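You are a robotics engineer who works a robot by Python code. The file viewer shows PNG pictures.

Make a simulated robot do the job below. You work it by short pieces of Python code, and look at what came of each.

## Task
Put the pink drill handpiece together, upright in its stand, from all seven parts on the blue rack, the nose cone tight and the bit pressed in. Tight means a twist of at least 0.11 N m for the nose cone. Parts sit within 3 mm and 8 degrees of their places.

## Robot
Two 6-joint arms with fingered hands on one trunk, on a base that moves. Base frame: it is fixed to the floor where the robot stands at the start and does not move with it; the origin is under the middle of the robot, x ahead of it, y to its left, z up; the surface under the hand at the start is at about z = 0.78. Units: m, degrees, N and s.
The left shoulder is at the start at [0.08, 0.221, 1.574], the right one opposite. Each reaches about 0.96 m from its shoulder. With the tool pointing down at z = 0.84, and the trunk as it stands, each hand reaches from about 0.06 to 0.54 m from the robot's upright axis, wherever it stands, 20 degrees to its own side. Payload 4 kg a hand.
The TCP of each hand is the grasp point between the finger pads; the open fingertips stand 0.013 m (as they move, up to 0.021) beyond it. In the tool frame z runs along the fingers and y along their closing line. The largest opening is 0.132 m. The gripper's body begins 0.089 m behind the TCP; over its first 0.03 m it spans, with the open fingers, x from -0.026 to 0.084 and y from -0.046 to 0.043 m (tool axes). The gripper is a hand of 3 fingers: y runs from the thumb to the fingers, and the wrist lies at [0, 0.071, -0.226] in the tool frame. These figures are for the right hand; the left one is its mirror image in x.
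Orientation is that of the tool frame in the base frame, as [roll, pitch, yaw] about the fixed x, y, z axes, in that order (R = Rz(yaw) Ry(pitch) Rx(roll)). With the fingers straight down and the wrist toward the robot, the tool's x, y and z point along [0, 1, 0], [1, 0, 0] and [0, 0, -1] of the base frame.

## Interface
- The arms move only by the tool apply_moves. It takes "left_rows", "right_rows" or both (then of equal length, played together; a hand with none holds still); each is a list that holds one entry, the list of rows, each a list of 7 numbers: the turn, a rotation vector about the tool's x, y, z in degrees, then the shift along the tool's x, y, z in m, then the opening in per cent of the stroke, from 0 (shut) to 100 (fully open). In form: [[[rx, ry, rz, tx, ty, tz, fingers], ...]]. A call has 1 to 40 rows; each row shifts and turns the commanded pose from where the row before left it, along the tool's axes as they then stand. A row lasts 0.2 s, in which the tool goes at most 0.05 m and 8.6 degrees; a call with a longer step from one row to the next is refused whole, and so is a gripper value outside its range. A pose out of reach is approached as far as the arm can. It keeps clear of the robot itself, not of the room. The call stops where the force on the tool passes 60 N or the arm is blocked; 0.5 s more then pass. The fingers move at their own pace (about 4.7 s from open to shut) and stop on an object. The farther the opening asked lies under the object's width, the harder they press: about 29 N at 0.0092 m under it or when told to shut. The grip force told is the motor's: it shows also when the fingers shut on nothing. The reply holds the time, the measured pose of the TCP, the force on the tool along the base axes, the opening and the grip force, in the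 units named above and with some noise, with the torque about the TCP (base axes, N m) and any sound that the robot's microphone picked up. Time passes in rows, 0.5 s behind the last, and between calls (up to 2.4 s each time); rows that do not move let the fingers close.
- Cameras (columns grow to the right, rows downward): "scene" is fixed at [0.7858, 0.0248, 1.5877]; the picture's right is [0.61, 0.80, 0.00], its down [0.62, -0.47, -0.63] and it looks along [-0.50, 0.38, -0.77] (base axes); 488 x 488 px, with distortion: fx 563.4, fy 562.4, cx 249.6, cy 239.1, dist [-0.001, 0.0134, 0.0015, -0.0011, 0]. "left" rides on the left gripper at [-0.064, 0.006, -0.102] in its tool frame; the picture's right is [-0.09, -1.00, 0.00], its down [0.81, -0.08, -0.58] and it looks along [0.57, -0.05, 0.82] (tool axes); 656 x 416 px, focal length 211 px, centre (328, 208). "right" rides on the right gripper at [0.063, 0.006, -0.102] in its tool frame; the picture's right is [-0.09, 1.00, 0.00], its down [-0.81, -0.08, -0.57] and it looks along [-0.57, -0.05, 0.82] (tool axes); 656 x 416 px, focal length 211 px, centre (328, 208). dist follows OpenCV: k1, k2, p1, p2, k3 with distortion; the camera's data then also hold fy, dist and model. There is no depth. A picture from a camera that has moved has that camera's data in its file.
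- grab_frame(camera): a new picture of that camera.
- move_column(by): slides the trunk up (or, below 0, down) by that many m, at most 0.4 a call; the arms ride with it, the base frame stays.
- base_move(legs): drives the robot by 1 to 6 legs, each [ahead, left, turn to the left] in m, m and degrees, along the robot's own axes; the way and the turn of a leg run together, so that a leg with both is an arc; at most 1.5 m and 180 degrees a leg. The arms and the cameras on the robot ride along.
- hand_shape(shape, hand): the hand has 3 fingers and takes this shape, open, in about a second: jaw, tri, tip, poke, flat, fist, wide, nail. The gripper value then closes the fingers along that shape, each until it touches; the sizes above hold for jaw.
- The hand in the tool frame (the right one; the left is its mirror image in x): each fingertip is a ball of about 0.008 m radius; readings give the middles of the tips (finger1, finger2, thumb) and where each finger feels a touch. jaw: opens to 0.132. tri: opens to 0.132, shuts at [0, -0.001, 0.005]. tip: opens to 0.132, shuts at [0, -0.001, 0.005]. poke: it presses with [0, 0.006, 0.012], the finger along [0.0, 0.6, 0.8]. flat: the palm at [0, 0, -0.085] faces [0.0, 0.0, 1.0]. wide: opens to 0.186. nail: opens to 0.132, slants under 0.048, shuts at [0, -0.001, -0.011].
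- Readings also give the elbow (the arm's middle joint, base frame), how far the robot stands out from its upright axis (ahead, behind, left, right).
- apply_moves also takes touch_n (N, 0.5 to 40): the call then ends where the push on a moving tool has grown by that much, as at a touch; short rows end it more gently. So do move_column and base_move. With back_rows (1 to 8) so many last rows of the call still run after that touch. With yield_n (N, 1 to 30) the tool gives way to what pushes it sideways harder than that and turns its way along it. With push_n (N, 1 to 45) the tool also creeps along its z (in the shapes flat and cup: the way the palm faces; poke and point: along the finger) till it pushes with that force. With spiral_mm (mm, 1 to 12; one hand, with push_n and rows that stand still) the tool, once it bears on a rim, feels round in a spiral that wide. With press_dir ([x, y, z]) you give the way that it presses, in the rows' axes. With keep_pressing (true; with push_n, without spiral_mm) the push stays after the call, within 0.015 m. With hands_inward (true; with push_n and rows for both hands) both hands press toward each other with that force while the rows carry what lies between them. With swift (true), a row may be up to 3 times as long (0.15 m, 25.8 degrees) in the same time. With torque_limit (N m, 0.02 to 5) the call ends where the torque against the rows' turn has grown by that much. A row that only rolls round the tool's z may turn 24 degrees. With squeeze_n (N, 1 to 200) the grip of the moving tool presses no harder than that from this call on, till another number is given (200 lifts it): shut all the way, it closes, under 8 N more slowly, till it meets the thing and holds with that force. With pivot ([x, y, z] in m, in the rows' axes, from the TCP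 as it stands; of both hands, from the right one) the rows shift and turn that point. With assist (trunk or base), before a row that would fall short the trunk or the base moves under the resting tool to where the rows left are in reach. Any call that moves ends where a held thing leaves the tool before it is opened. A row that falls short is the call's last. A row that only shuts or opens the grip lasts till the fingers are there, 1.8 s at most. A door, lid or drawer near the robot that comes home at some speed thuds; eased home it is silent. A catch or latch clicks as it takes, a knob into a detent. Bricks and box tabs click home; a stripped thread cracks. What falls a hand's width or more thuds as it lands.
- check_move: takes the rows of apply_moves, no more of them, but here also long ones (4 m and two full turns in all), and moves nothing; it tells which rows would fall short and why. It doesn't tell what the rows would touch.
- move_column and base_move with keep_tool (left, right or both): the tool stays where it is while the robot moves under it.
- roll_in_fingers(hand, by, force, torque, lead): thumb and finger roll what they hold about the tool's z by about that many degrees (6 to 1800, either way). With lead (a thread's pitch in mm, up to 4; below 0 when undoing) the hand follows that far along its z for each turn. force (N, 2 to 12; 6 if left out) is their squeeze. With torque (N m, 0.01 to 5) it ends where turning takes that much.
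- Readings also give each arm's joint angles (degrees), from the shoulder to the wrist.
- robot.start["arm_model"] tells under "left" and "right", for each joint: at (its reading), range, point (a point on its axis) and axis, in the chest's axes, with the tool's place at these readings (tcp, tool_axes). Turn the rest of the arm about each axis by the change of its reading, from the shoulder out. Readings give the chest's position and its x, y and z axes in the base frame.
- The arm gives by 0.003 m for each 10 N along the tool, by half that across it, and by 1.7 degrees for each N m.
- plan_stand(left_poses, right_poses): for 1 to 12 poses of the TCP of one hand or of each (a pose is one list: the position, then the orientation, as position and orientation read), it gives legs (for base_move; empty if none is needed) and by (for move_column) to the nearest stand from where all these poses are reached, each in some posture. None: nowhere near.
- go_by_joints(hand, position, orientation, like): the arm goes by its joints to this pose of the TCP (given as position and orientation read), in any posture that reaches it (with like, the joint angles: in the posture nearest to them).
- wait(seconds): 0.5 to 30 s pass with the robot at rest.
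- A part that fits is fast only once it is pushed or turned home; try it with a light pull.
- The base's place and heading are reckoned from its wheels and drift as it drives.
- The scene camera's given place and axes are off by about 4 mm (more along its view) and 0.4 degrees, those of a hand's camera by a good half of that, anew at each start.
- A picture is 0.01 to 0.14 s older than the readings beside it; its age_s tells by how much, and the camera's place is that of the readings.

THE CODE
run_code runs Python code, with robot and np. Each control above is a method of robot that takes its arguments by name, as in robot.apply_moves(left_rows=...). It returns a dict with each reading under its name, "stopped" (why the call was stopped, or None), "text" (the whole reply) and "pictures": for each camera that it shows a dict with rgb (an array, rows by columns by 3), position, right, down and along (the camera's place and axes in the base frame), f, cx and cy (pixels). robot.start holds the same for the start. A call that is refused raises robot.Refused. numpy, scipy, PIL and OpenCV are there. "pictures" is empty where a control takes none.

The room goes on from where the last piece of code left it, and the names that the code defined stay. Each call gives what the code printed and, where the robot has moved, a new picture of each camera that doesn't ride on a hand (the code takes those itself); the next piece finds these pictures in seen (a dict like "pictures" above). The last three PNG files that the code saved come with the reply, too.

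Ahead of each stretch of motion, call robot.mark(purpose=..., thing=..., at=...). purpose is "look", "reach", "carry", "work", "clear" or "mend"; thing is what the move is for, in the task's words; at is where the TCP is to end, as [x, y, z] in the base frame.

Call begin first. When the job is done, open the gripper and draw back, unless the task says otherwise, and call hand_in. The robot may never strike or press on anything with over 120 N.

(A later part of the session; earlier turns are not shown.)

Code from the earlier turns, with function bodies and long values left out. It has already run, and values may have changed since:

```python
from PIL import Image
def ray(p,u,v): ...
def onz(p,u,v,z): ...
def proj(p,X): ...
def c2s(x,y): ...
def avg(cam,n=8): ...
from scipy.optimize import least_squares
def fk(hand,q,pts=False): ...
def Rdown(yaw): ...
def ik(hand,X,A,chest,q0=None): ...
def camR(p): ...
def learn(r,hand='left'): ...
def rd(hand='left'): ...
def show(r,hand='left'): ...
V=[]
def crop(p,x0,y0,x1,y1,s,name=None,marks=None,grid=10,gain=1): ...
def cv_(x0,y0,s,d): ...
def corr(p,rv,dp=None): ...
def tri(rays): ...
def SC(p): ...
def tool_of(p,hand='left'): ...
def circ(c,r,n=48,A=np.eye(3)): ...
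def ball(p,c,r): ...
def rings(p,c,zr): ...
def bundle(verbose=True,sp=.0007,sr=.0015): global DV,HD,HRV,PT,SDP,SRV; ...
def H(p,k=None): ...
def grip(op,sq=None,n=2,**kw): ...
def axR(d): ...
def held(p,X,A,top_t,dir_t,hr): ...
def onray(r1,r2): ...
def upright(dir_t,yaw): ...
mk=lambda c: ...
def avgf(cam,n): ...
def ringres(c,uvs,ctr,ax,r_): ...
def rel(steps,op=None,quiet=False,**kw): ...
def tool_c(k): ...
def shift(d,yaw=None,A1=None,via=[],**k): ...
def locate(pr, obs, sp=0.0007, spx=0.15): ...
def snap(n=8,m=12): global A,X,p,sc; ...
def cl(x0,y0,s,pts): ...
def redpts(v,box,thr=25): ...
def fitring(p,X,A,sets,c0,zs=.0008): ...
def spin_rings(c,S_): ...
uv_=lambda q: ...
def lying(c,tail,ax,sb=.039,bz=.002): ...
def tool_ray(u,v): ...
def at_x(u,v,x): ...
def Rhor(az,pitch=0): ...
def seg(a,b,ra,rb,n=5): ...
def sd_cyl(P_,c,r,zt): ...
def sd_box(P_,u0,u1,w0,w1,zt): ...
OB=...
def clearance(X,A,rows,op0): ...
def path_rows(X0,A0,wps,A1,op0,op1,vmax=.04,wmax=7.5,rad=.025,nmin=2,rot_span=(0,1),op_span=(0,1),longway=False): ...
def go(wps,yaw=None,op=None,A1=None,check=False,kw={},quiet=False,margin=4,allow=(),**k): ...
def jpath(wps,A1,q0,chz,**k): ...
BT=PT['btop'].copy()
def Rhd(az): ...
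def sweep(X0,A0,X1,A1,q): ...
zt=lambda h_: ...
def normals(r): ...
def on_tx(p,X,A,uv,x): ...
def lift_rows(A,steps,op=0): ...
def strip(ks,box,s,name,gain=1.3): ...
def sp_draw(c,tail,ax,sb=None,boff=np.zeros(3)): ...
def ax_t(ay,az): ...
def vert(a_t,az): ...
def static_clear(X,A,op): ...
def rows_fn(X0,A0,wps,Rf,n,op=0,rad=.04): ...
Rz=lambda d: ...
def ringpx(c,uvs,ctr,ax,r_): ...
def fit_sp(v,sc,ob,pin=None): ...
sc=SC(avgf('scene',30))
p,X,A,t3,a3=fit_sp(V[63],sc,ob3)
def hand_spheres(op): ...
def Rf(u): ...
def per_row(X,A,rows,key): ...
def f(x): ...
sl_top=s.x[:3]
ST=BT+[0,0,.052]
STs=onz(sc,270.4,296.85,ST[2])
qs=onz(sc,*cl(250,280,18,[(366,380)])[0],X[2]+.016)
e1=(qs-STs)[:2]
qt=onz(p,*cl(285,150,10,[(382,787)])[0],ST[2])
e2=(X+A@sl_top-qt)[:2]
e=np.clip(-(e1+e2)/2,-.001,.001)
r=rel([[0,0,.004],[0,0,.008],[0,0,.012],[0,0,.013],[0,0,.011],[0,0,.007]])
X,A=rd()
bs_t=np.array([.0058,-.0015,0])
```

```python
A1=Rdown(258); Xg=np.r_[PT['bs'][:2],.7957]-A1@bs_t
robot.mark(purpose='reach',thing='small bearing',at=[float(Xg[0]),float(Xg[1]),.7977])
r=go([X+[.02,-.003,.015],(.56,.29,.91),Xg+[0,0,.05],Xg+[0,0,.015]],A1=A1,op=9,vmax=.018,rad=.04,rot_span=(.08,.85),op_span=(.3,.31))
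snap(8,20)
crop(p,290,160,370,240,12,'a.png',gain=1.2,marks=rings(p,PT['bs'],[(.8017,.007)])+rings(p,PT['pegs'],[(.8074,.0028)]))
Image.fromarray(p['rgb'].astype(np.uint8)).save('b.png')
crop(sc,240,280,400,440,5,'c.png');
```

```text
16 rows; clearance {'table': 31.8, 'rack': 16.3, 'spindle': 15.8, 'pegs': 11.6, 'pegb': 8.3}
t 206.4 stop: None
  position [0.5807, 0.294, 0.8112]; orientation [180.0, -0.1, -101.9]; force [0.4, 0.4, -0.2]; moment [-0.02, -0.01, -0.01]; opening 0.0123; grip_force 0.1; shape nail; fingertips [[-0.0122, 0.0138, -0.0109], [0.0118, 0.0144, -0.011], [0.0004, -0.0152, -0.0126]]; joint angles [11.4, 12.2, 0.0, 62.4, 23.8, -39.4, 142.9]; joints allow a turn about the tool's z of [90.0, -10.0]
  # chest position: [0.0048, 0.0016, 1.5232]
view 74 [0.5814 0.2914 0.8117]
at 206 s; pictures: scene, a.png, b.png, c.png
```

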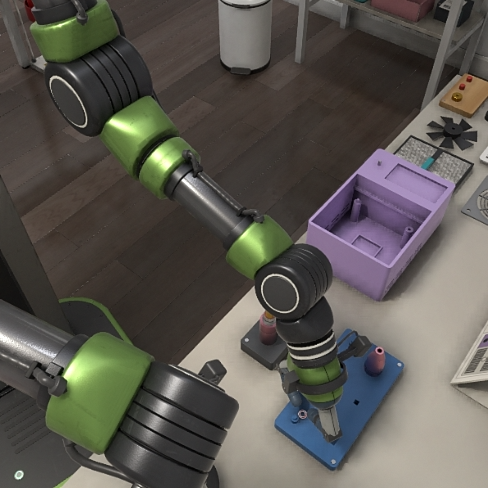

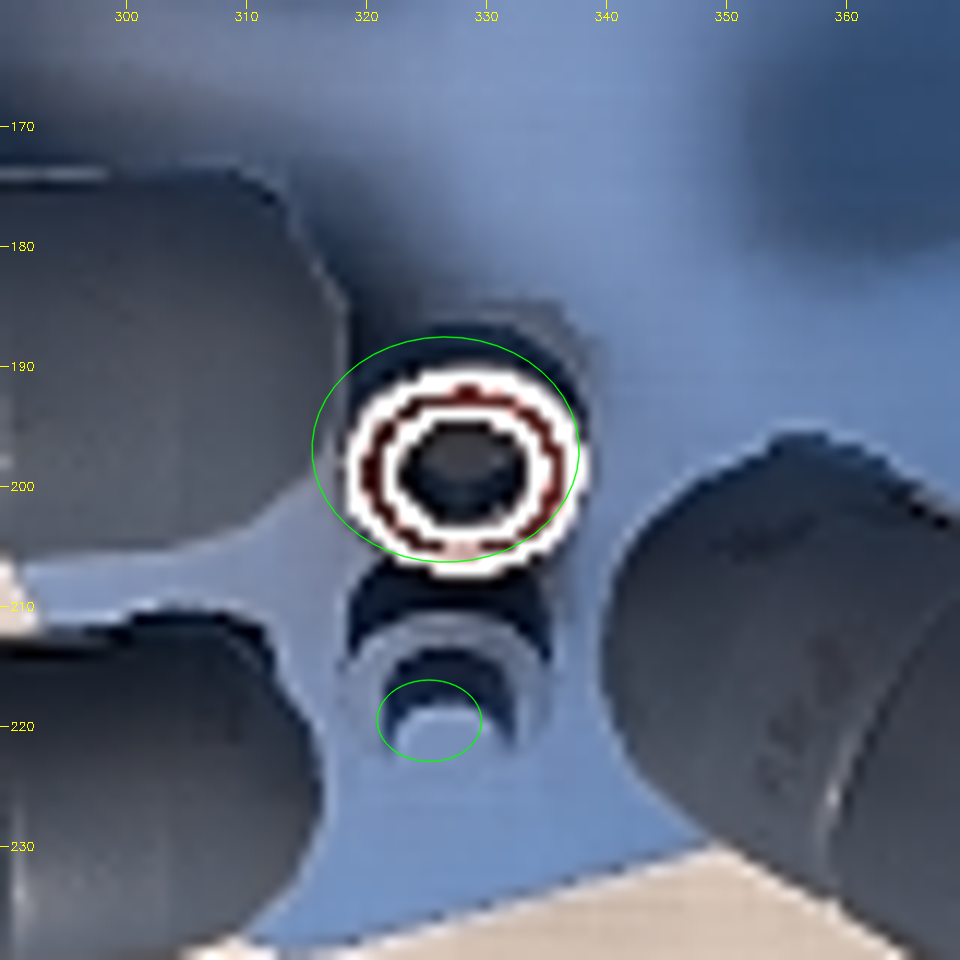

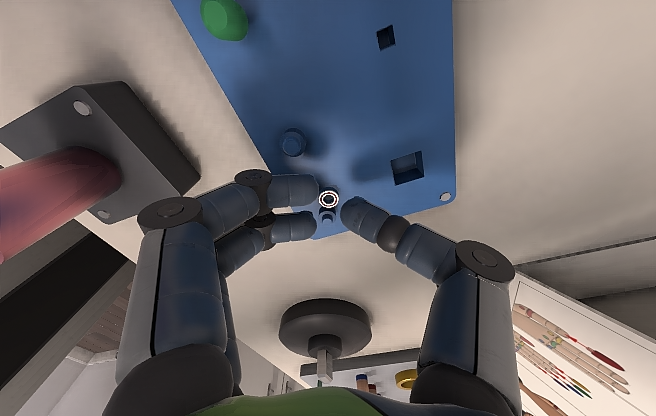

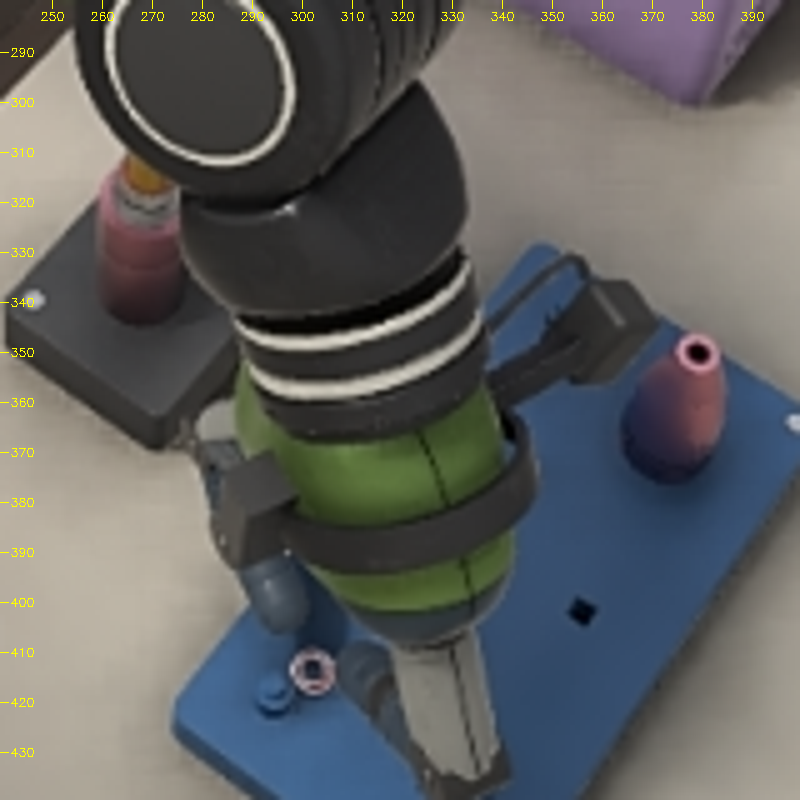

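```python
q=onz(p,*cl(290,160,12,[(465,471)])[0],X[2]-(.8113-.8019)); tq=A.T@(q-X); print(tq)
d=A@np.array([tq[0]-.006,tq[1]+.0015,0]); d[2]=0
r=rel([d/2+[0,0,-.002],d/2+[0,0,-.003],[0,0,-.004],[0,0,-.003],[0,0,-.0015]]+[[0,0,-.001]]*6,touch_n=1.5); normals(r)
snap(8,20)
crop(p,290,170,370,250,12,'a.png',gain=1.2)
crop(sc,280,395,330,445,16,'c.png',gain=1.2);
```

```text
[0.0064 0.0001 0.0094]
t 209.0 stop: stopped in row 11 (left hand): the force on the tool changed by as much as was asked; the commanded pose now lies on the row's line, as far along as the tool got
  position [0.5783, 0.2928, 0.7946]; orientation [-179.9, -0.1, -102.0]; force [-1.4, 0.7, 2.7]; moment [0.01, -0.03, 0.01]; opening 0.0124; grip_force 0.0; shape nail; fingertips [[-0.0122, 0.0138, -0.0109], [0.0118, 0.0144, -0.011], [0.0004, -0.0152, -0.0126]]; touch [None, None, [-0.0011, -0.0134, -0.0024]]; joint angles [11.4, 13.4, 0.0, 57.8, 25.7, -36.2, 140.5]; joints allow a turn about the tool's z of [70.0, -10.0]
  # chest position: [0.0044, 0.0016, 1.5232]
  # stopped in row 11 (left hand): the force on the tool changed by as much as was asked; the commanded pose now lies on the row's line, as far along as the tool got
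    [-12.2  13.8 -10.9] None
    [ 11.8  14.4 -11. ] None
    [  0.4 -15.2 -12.6] [-1.5  1.8 10.2] wedge 80.0
view 75 [0.5791 0.2914 0.794 ]
at 209 s; pictures: scene, a.png, c.png
```

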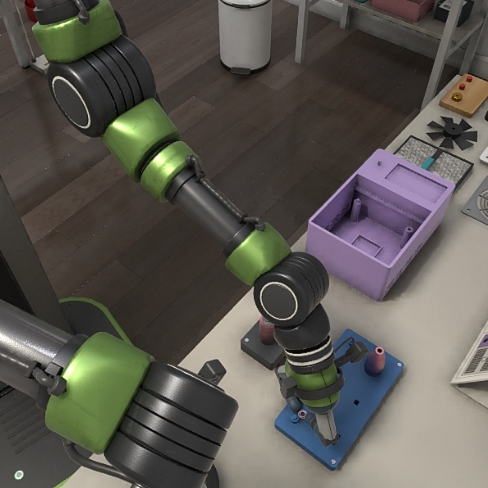

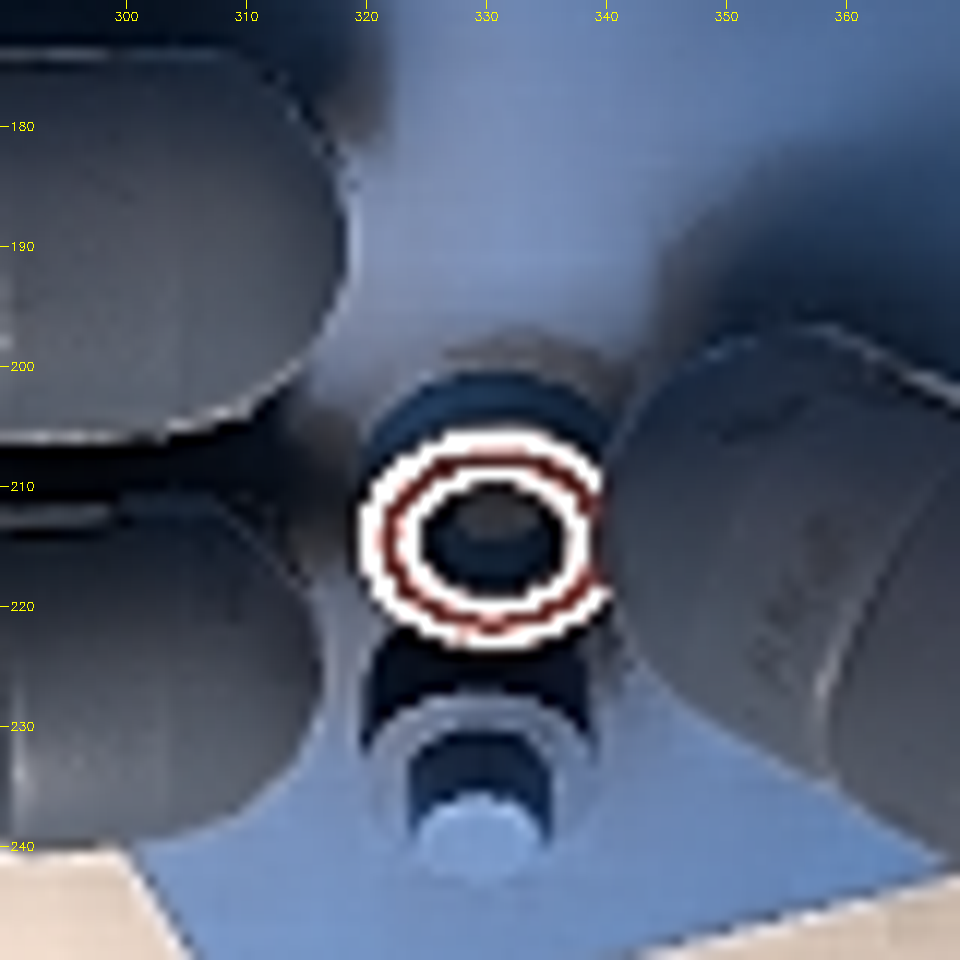

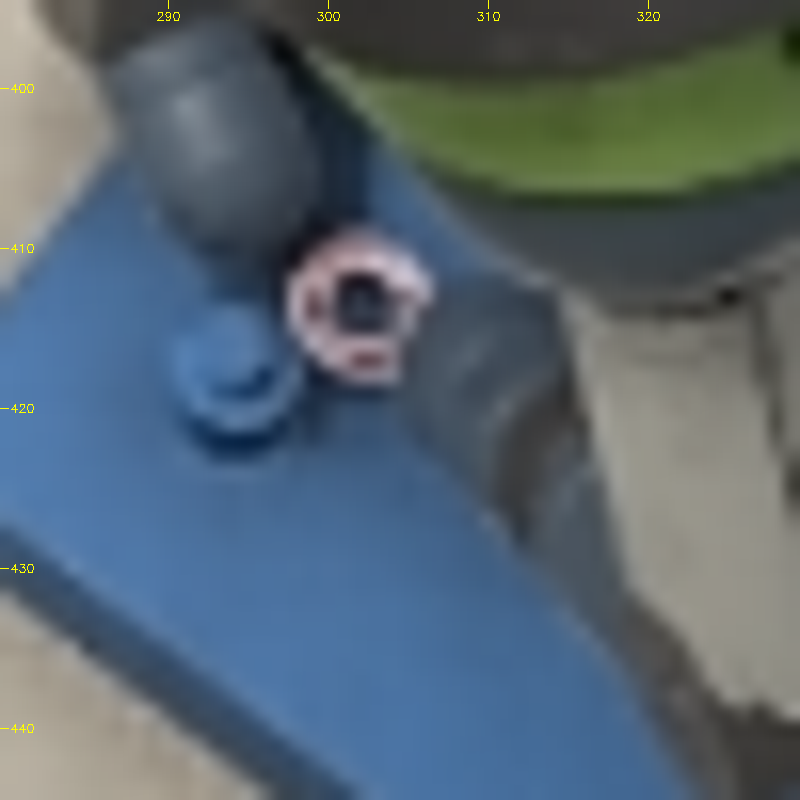

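```python
q=onz(p,*cl(290,170,12,[(493,540)])[0],X[2]+.0075); tq=A.T@(q-X); print(tq)
d=A@np.array([tq[0]-.0064,tq[1]+.0015,0]); d[2]=0; assert np.linalg.norm(d)<.002
r=rel([d*.3+[0,0,.0016],d*.7+[0,0,.0011]])
snap(6,2); crop(p,295,185,365,245,12,'a.png',gain=1.2)
r=grip(0,3,3); normals(r)
snap(8,20)
crop(p,295,185,365,245,12,'b.png',gain=1.2)
crop(sc,280,395,330,445,16,'c.png',gain=1.2);
```

```text
[ 0.0059 -0.0012 -0.0075]
t 209.9 stop: None
  position [0.5789, 0.2947, 0.7956]; orientation [180.0, -0.1, -102.0]; force [-0.2, -0.1, 0.0]; moment [-0.02, -0.04, 0.0]; opening 0.0117; grip_force 0.2; shape nail; fingertips [[-0.0122, 0.0138, -0.0109], [0.0118, 0.0144, -0.011], [-0.0001, -0.0146, -0.0106]]; joint angles [11.5, 13.2, 0.0, 58.4, 25.5, -36.6, 140.7]; joints allow a turn about the tool's z of [80.0, -10.0]
  # chest position: [0.0047, 0.0016, 1.5232]
view 76 [0.579  0.2928 0.7967]
t 211.3 stop: None
  position [0.5779, 0.2943, 0.796]; orientation [180.0, -0.1, -102.0]; force [0.1, 1.0, 1.2]; mean force [-0.04, -0.41, 0.65]; moment [0.0, 0.0, 0.0]; opening 0.0006; grip_force 3.2; shape nail; fingertips [[-0.0118, 0.0068, -0.0114], [0.0123, 0.0108, -0.0099], [-0.0005, -0.0085, -0.0122]]; touch [None, [0.0067, 0.0051, -0.0027], [0.0048, -0.007, -0.0019]]; joint angles [11.5, 13.1, 0.0, 58.7, 25.4, -36.8, 140.8]; joints allow a turn about the tool's z of [80.0, -10.0]
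  # chest position: [0.0046, 0.0015, 1.5232]
    [-11.8   6.8 -11.4] None
    [12.3 10.8 -9.9] [-5.6 -5.7  7.2] wedge 52.0
    [ -0.5  -8.5 -12.2] [ 5.3  1.5 10.3] wedge 82.0
view 77 [0.578  0.2919 0.7975]
at 211 s; pictures: scene, a.png, b.png, c.png
```

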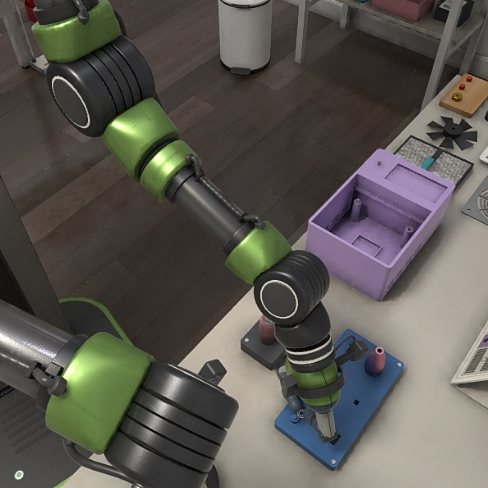

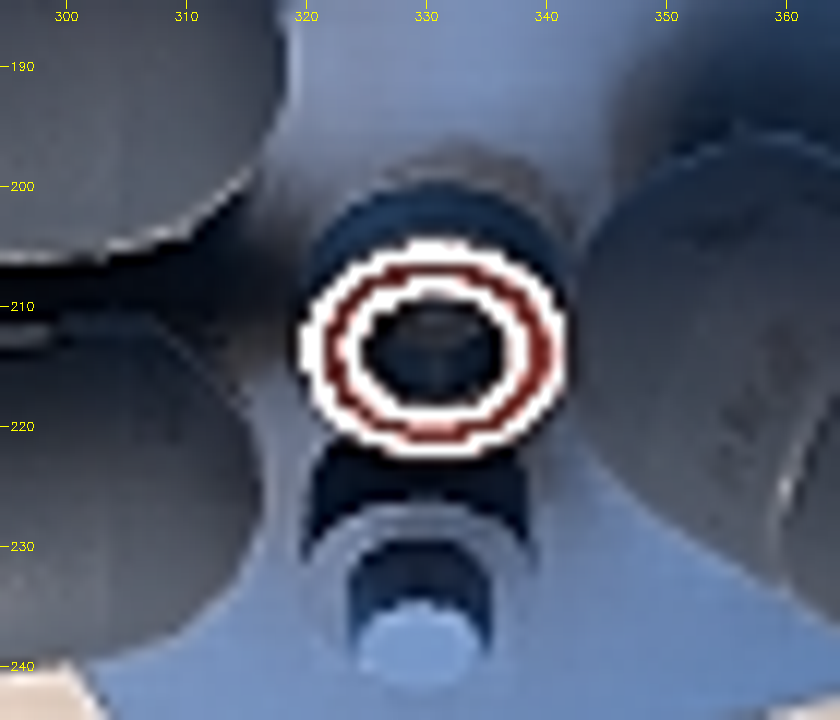

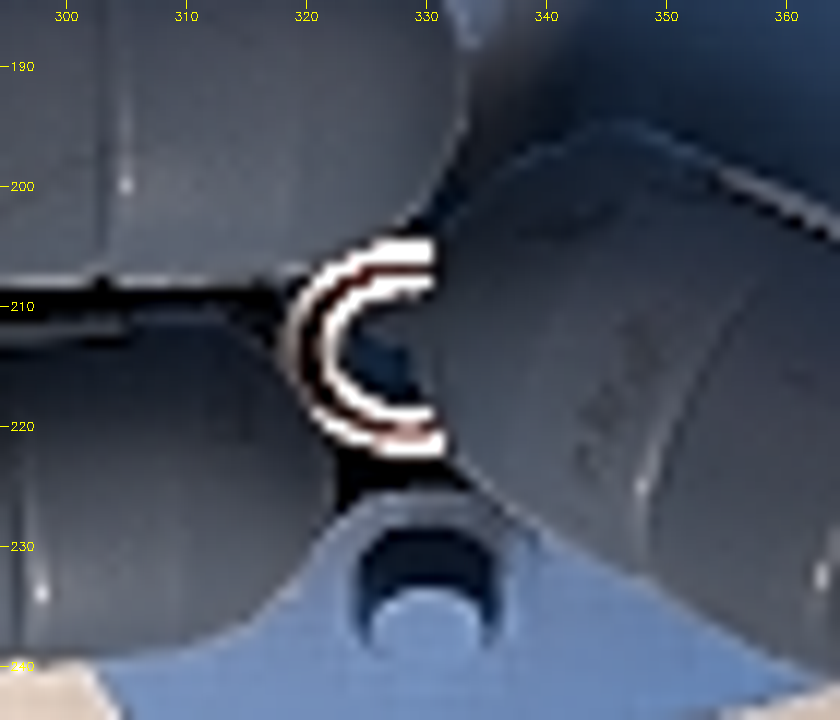

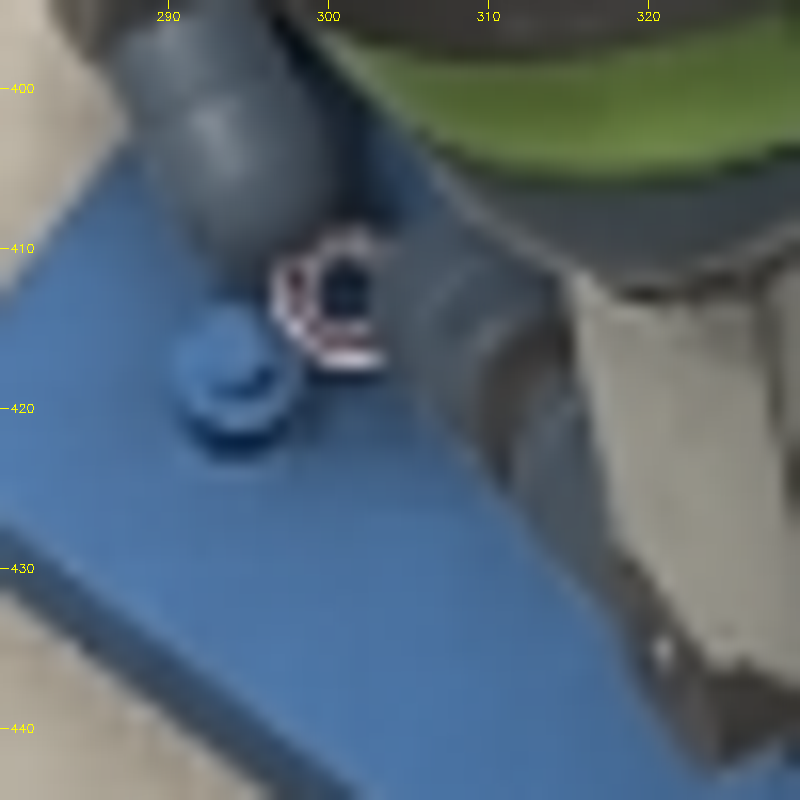

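```python
robot.mark(purpose='carry',thing='small bearing',at=[0.459,0.324,0.912])
r=rel([[0,0,.002],[0,0,.005],[0,0,.008],[0,0,.005]]); normals(r)
snap(8,20)
crop(p,305,190,355,235,18,'b.png',gain=1.)
crop(sc,285,385,325,425,20,'c.png',gain=1.2);
```

```text
t 212.6 stop: None
  position [0.579, 0.2938, 0.8165]; orientation [-179.9, -0.1, -102.0]; force [-0.2, -0.4, -0.9]; moment [0.0, 0.05, 0.02]; opening 0.0005; grip_force 3.0; shape nail; fingertips [[-0.0118, 0.0068, -0.0114], [0.0123, 0.0108, -0.0099], [-0.0005, -0.0085, -0.0122]]; touch [None, [0.0071, 0.0044, -0.0028], [0.0049, -0.0058, -0.0016]]; joint angles [11.5, 11.6, 0.0, 64.3, 23.3, -40.5, 143.5]; joints allow a turn about the tool's z of [90.0, -10.0]
  # chest position: [0.0046, 0.0016, 1.5232]
    [-11.8   6.8 -11.4] None
    [12.3 10.8 -9.9] [-5.2 -6.4  7.1] wedge 48.0
    [ -0.5  -8.5 -12.2] [ 5.4  2.7 10.6] wedge 76.0
view 78 [0.5785 0.2927 0.8169]
at 213 s; pictures: scene, b.png, c.png
```

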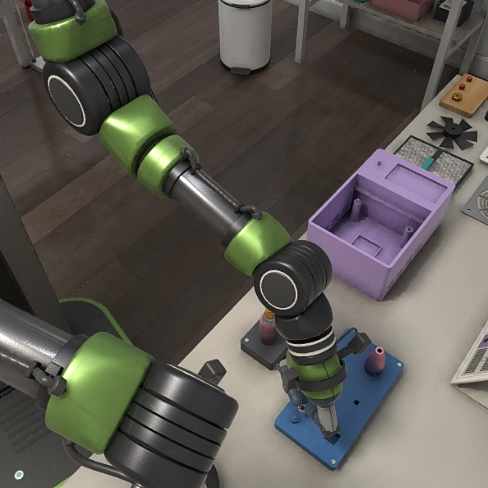

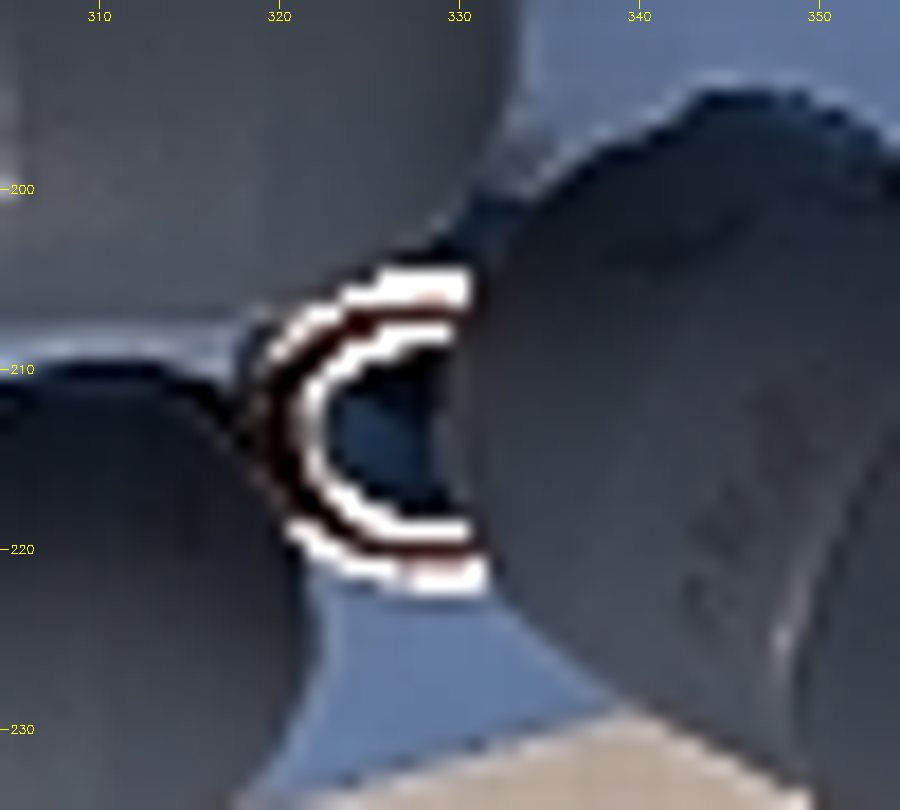

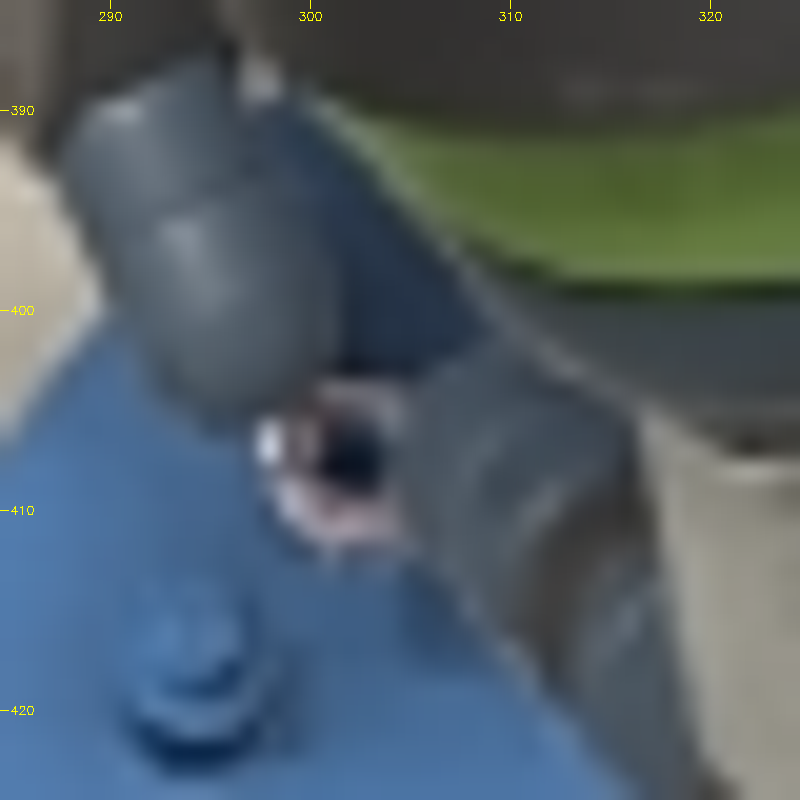

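```python
q=onz(p,*cl(305,190,18,[(437,432)])[0],X[2]+.0056); bs_top=A.T@(q-X); print(bs_top)
for yaw in (268,264,258):
    A1=Rdown(yaw); tgt=ST+[0,.0003,.010]-A1@bs_top
    wps=[X+[-.01,0,.07],(.49,.318,.945),tgt+[0,0,.012],tgt]
    rows=path_rows(X,A,wps,A1,0,0,vmax=.014,rad=.04)
    t=robot.check_move(left_rows=[rows+[[0,0,0,0,0,.025,0]]])['text']
    if 'every row' in t: break
print(yaw)
r=go(wps,A1=A1,vmax=.014,rad=.04); normals(r)
snap(8,24)
crop(p,290,140,370,235,10,'a.png',marks=rings(p,BT,[(BT[2]-.008,.0142),(BT[2]+.024,.007),(ST[2],.003)]))
crop(sc,252,280,288,325,22,'c.png',gain=1.2);
```

```text
[ 0.0067 -0.0002 -0.0056]
268
18 rows; clearance {'table': 39.4, 'rack': 23.9, 'spindle': 6.2, 'pegs': 14.3, 'pegb': 17.9}
t 216.6 stop: None
  position [0.4523, 0.3326, 0.926]; orientation [179.8, -0.3, -92.0]; force [0.3, -1.1, -0.4]; moment [-0.02, 0.0, -0.04]; opening 0.0006; grip_force 3.0; shape nail; fingertips [[-0.0118, 0.0068, -0.0114], [0.0121, 0.0101, -0.0095], [0.0003, -0.0095, -0.0109]]; touch [None, [0.0078, 0.0048, -0.0032], [0.005, -0.0076, -0.0023]]; joint angles [20.6, -9.3, 0.0, 106.4, 16.7, -60.5, 153.9]; joints allow a turn about the tool's z of [90.0, -10.0]
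  # chest position: [0.004, 0.0017, 1.5234]
    [-11.8   6.8 -11.4] None
    [12.1 10.1 -9.5] [-4.3 -5.3  6.3] wedge 50.0
    [  0.3  -9.5 -10.9] [4.7 1.9 8.6] wedge 78.0
view 79 [0.4533 0.3297 0.9244]
at 217 s; pictures: scene, a.png, c.png
```

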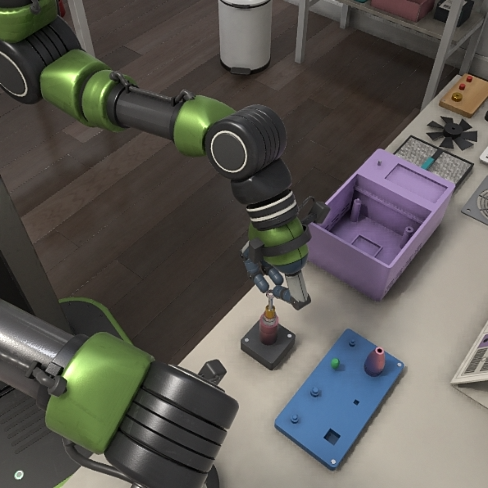

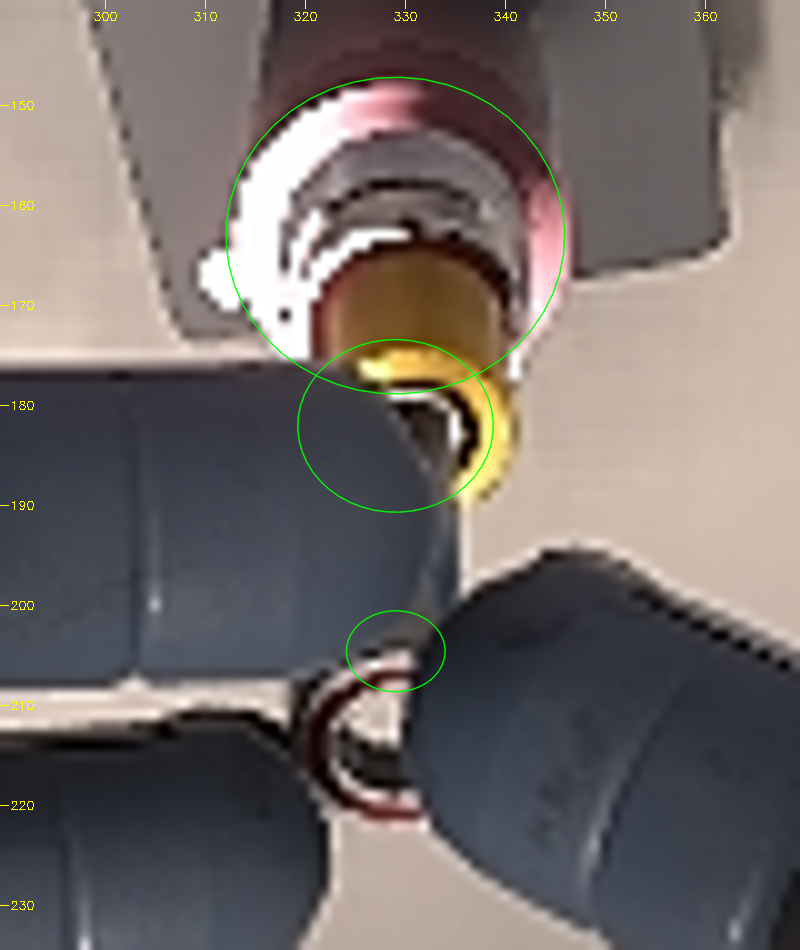

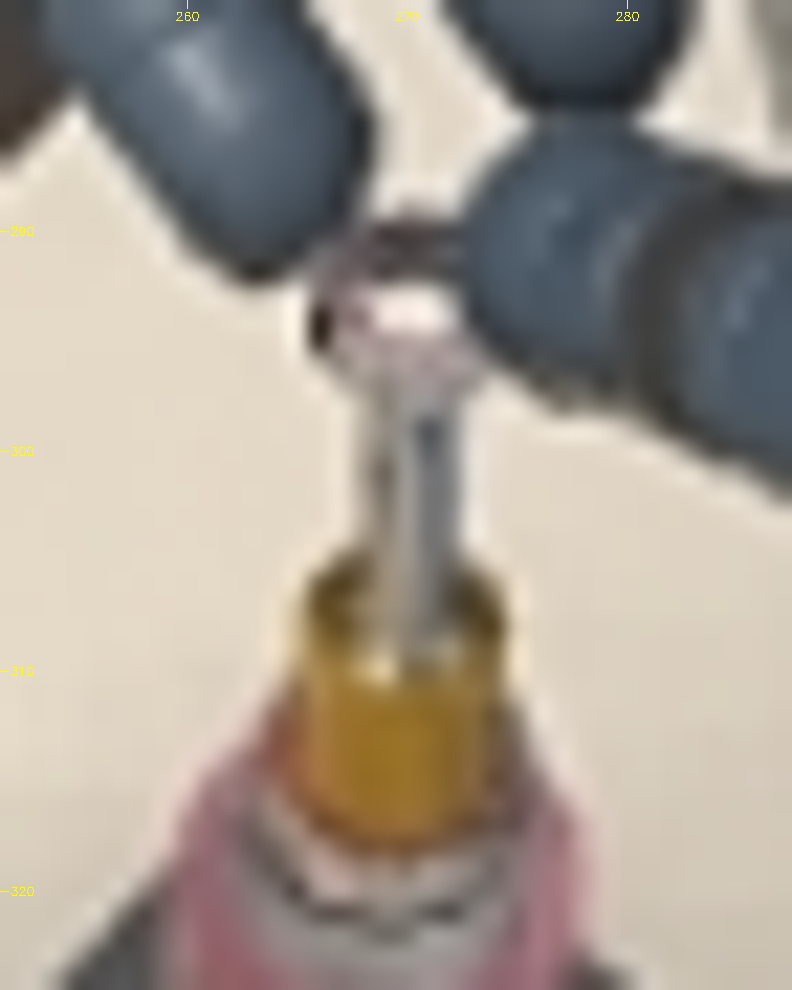

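```python
def align(v,sc,hand_obs,top_px,top_z,scene_px,sz=.0007):
    X0,A0=tool_of(v)
    def un(x):
        c=H(v);c['position']=c['position']+x[:3]; return c,X0+x[:3],X0+x[:3]+A0@x[3:6]
    def f(x):
        c,Xc,T=un(x)
        return np.r_[x[:3]/.001,np.ravel([(proj(c,P)-uv)/.4 for P,uv in hand_obs]),(proj(c,T)-top_px)/.3,(x[5]-top_z)/sz,(proj(sc,T)-scene_px)/[.2,.3]]
    s=least_squares(f,np.r_[0,0,0,0,0,top_z],x_scale=.001); c,Xc,T=un(s.x); print(s.x*1000,np.round(s.fun,1)); return c,Xc,T
Sx=np.r_[STs[:2],0]
p,X,T=align(V[79],sc,[(Sx+[0,0,BT[2]+.024],np.array(cl(290,140,10,[(406,436)])[0])),(BT-[0,0,.008],np.array(cl(290,140,10,[(402,239)])[0]))],np.array(cl(290,140,10,[(394,743)])[0]),-.0056,np.array(cl(252,280,22,[(410,277)])[0]))
print('bearing top - tip',(T-STs)*1000)
crop(sc,260,284,282,304,36,'c.png',gain=1.2,marks=rings(sc,T,[(T[2],.0065),(T[2],.0036),(T[2]-.005,.0036)])+[proj(sc,STs)]);
crop(p,312,170,350,228,16,'a.png',gain=1.8,marks=rings(p,T,[(T[2],.0036),(T[2]-.005,.0036)])+[(q,(255,0,0)) for q in rings(p,STs,[(STs[2],.003),(BT[2]+.024,.004)])]);
```

```text
[-0.8778  0.3282  0.1561  6.7468 -0.2119 -5.9311] [-0.9  0.3  0.2  0.2 -2.   0.7  1.7 -0.6  0.2 -0.5  0.8  1.1]
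bearing top - tip [-1.0344  0.2745  9.6796]
at 217 s; pictures: c.png, a.png
```

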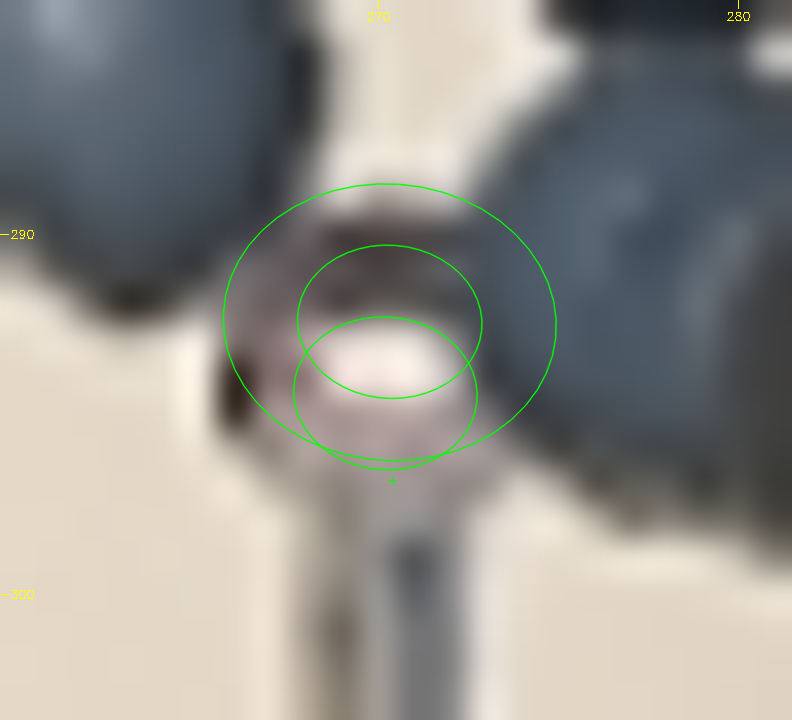

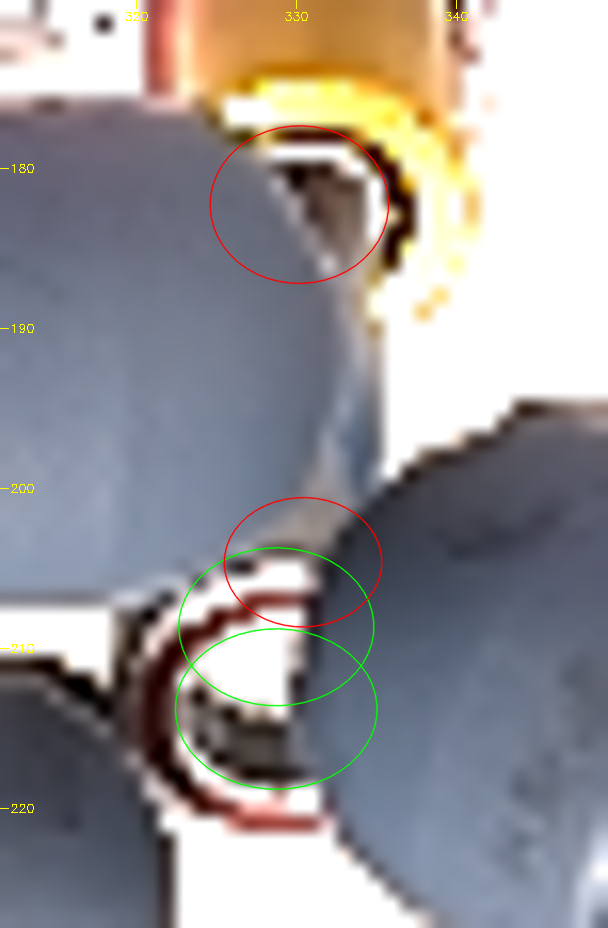

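```python
r=rel([[.0007,-.0002,-.0018],[.0003,-.0001,-.0017]])
snap(8,24)
crop(sc,260,284,282,304,36,'c.png',gain=1.2,marks=[proj(sc,STs)]);
crop(p,312,170,350,228,16,'a.png',gain=1.3);
```

```text
t 217.4 stop: None
  position [0.4539, 0.3312, 0.9209]; orientation [179.8, -0.3, -92.0]; force [0.0, 0.1, -0.1]; moment [0.0, 0.02, 0.02]; opening 0.0006; grip_force 3.3; shape nail; fingertips [[-0.0118, 0.0068, -0.0114], [0.0121, 0.0101, -0.0095], [0.0003, -0.0095, -0.0109]]; touch [None, [0.0071, 0.0048, -0.0032], [0.0045, -0.0072, -0.0015]]; joint angles [20.6, -9.2, 0.0, 105.7, 16.8, -59.9, 153.7]; joints allow a turn about the tool's z of [90.0, -10.0]
  # chest position: [0.004, 0.0017, 1.5234]
view 80 [0.4543 0.3305 0.922 ]
at 217 s; pictures: scene, c.png, a.png
```

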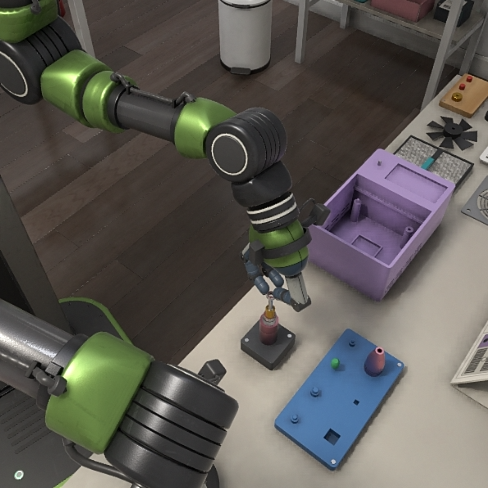

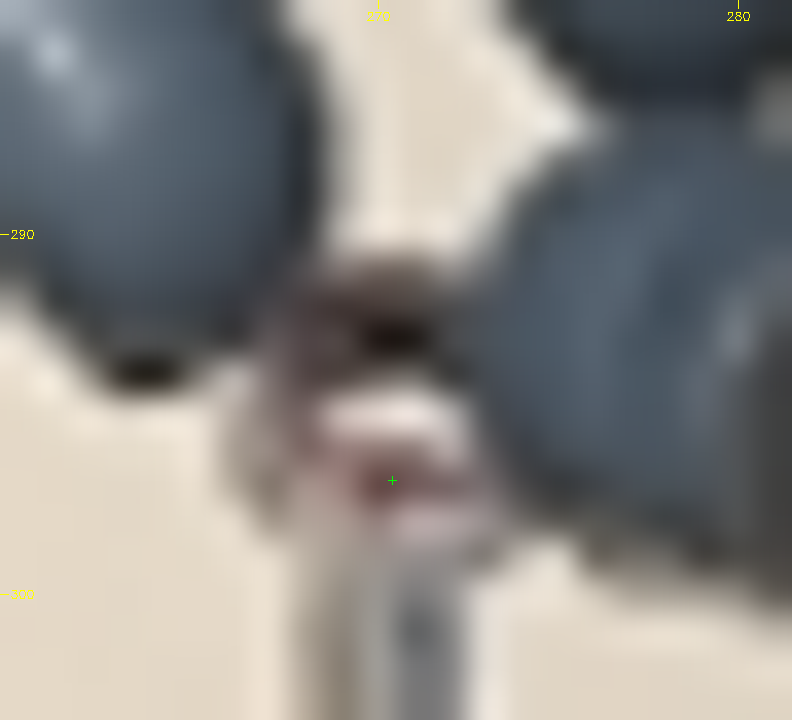

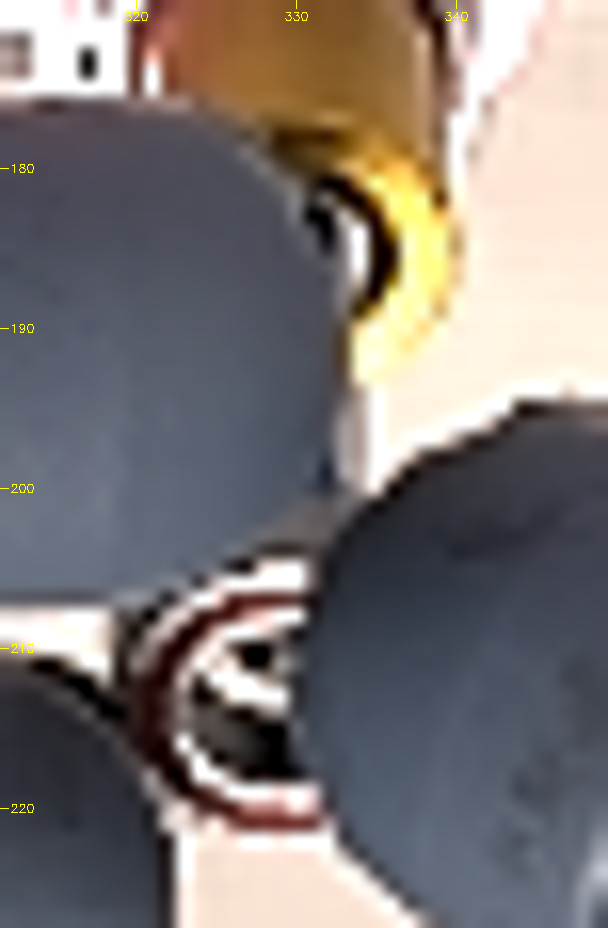

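```python
r=rel([[0,0,-.0012]]*3,touch_n=1.5); normals(r)
snap(8,24)
crop(sc,260,284,282,304,36,'c.png',gain=1.2,marks=[proj(sc,STs)]);
crop(p,312,170,350,228,16,'a.png',gain=1.3);
```

```text
t 218.3 stop: None
  position [0.4539, 0.3321, 0.919]; orientation [179.8, -0.3, -92.0]; force [-0.2, 0.3, 0.0]; moment [-0.01, 0.03, -0.02]; opening 0.0006; grip_force 3.2; shape nail; fingertips [[-0.0118, 0.0068, -0.0114], [0.0121, 0.0101, -0.0095], [0.0003, -0.0095, -0.0109]]; touch [None, [0.0072, 0.0046, -0.0031], [0.0051, -0.0073, -0.0016]]; joint angles [20.6, -9.1, 0.0, 105.1, 16.8, -59.4, 153.6]; joints allow a turn about the tool's z of [90.0, -10.0]
  # chest position: [0.004, 0.0017, 1.5234]
    [-11.8   6.8 -11.4] None
    [12.1 10.1 -9.5] [-4.9 -5.5  6.4] wedge 49.0
    [  0.3  -9.5 -10.9] [4.8 2.2 9.3] wedge 77.0
view 81 [0.454  0.3304 0.9186]
at 218 s; pictures: scene, c.png, a.png
```

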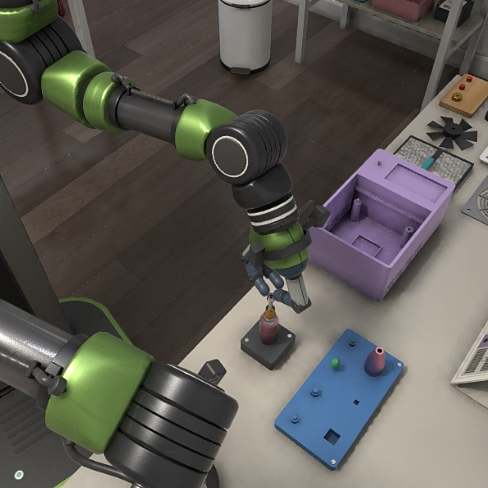

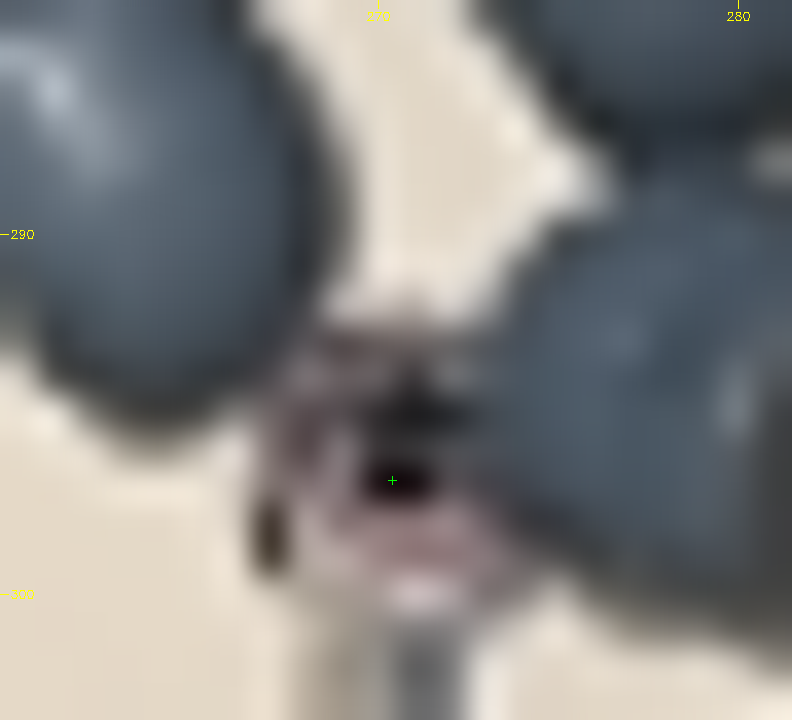

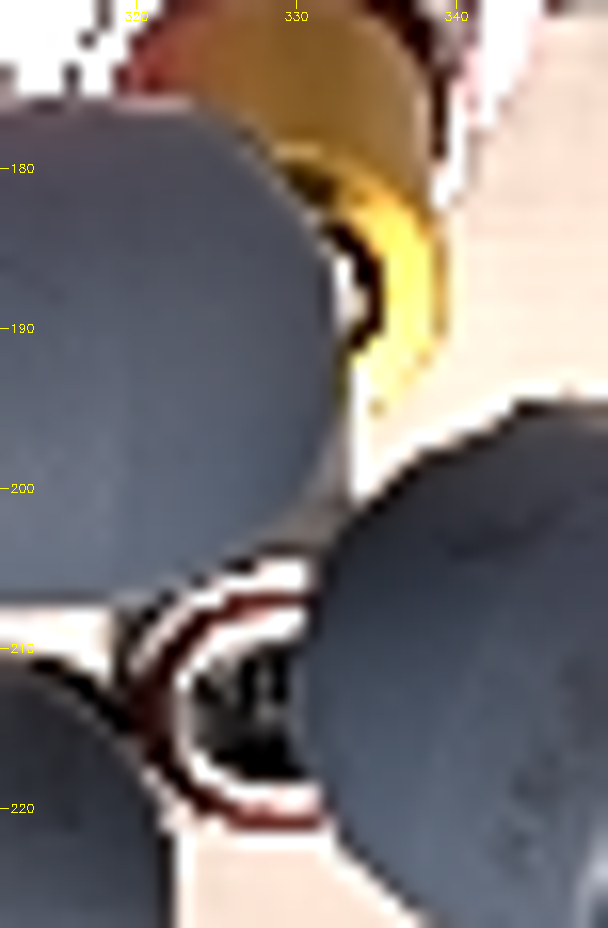

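```python
robot.mark(purpose='carry',thing='small bearing',at=[0.4536,0.331,0.895])
r=rel([[-.0002,0,-.002],[0,0,-.003]]+[[0,0,-.004]]*4+[[0,0,-.002],[0,0,-.001]],touch_n=1.5); normals(r)
snap(8,24)
crop(sc,252,285,288,330,22,'c.png',gain=1.2,marks=[proj(sc,STs)]);
crop(p,295,180,365,260,12,'a.png',gain=1.2);
```

```text
t 220.2 stop: None
  position [0.4542, 0.3309, 0.8936]; orientation [179.8, -0.3, -92.0]; force [0.0, 0.2, 0.7]; moment [0.0, 0.01, -0.03]; opening 0.0006; grip_force 3.3; shape nail; fingertips [[-0.0118, 0.0068, -0.0114], [0.0121, 0.0101, -0.0095], [-0.0003, -0.009, -0.0113]]; touch [None, [0.0067, 0.005, -0.0035], [0.0046, -0.0055, -0.0037]]; joint angles [20.5, -9.0, 0.0, 100.9, 17.6, -55.6, 152.2]; joints allow a turn about the tool's z of [100.0, -10.0]
  # chest position: [0.0039, 0.0016, 1.5234]
    [-11.8   6.8 -11.4] None
    [12.1 10.1 -9.5] [-5.4 -5.1  6. ] wedge 50.0
    [ -0.3  -9.  -11.3] [4.9 3.5 7.6] wedge 65.0
view 82 [0.4539 0.3308 0.895 ]
at 220 s; pictures: scene, c.png, a.png
```

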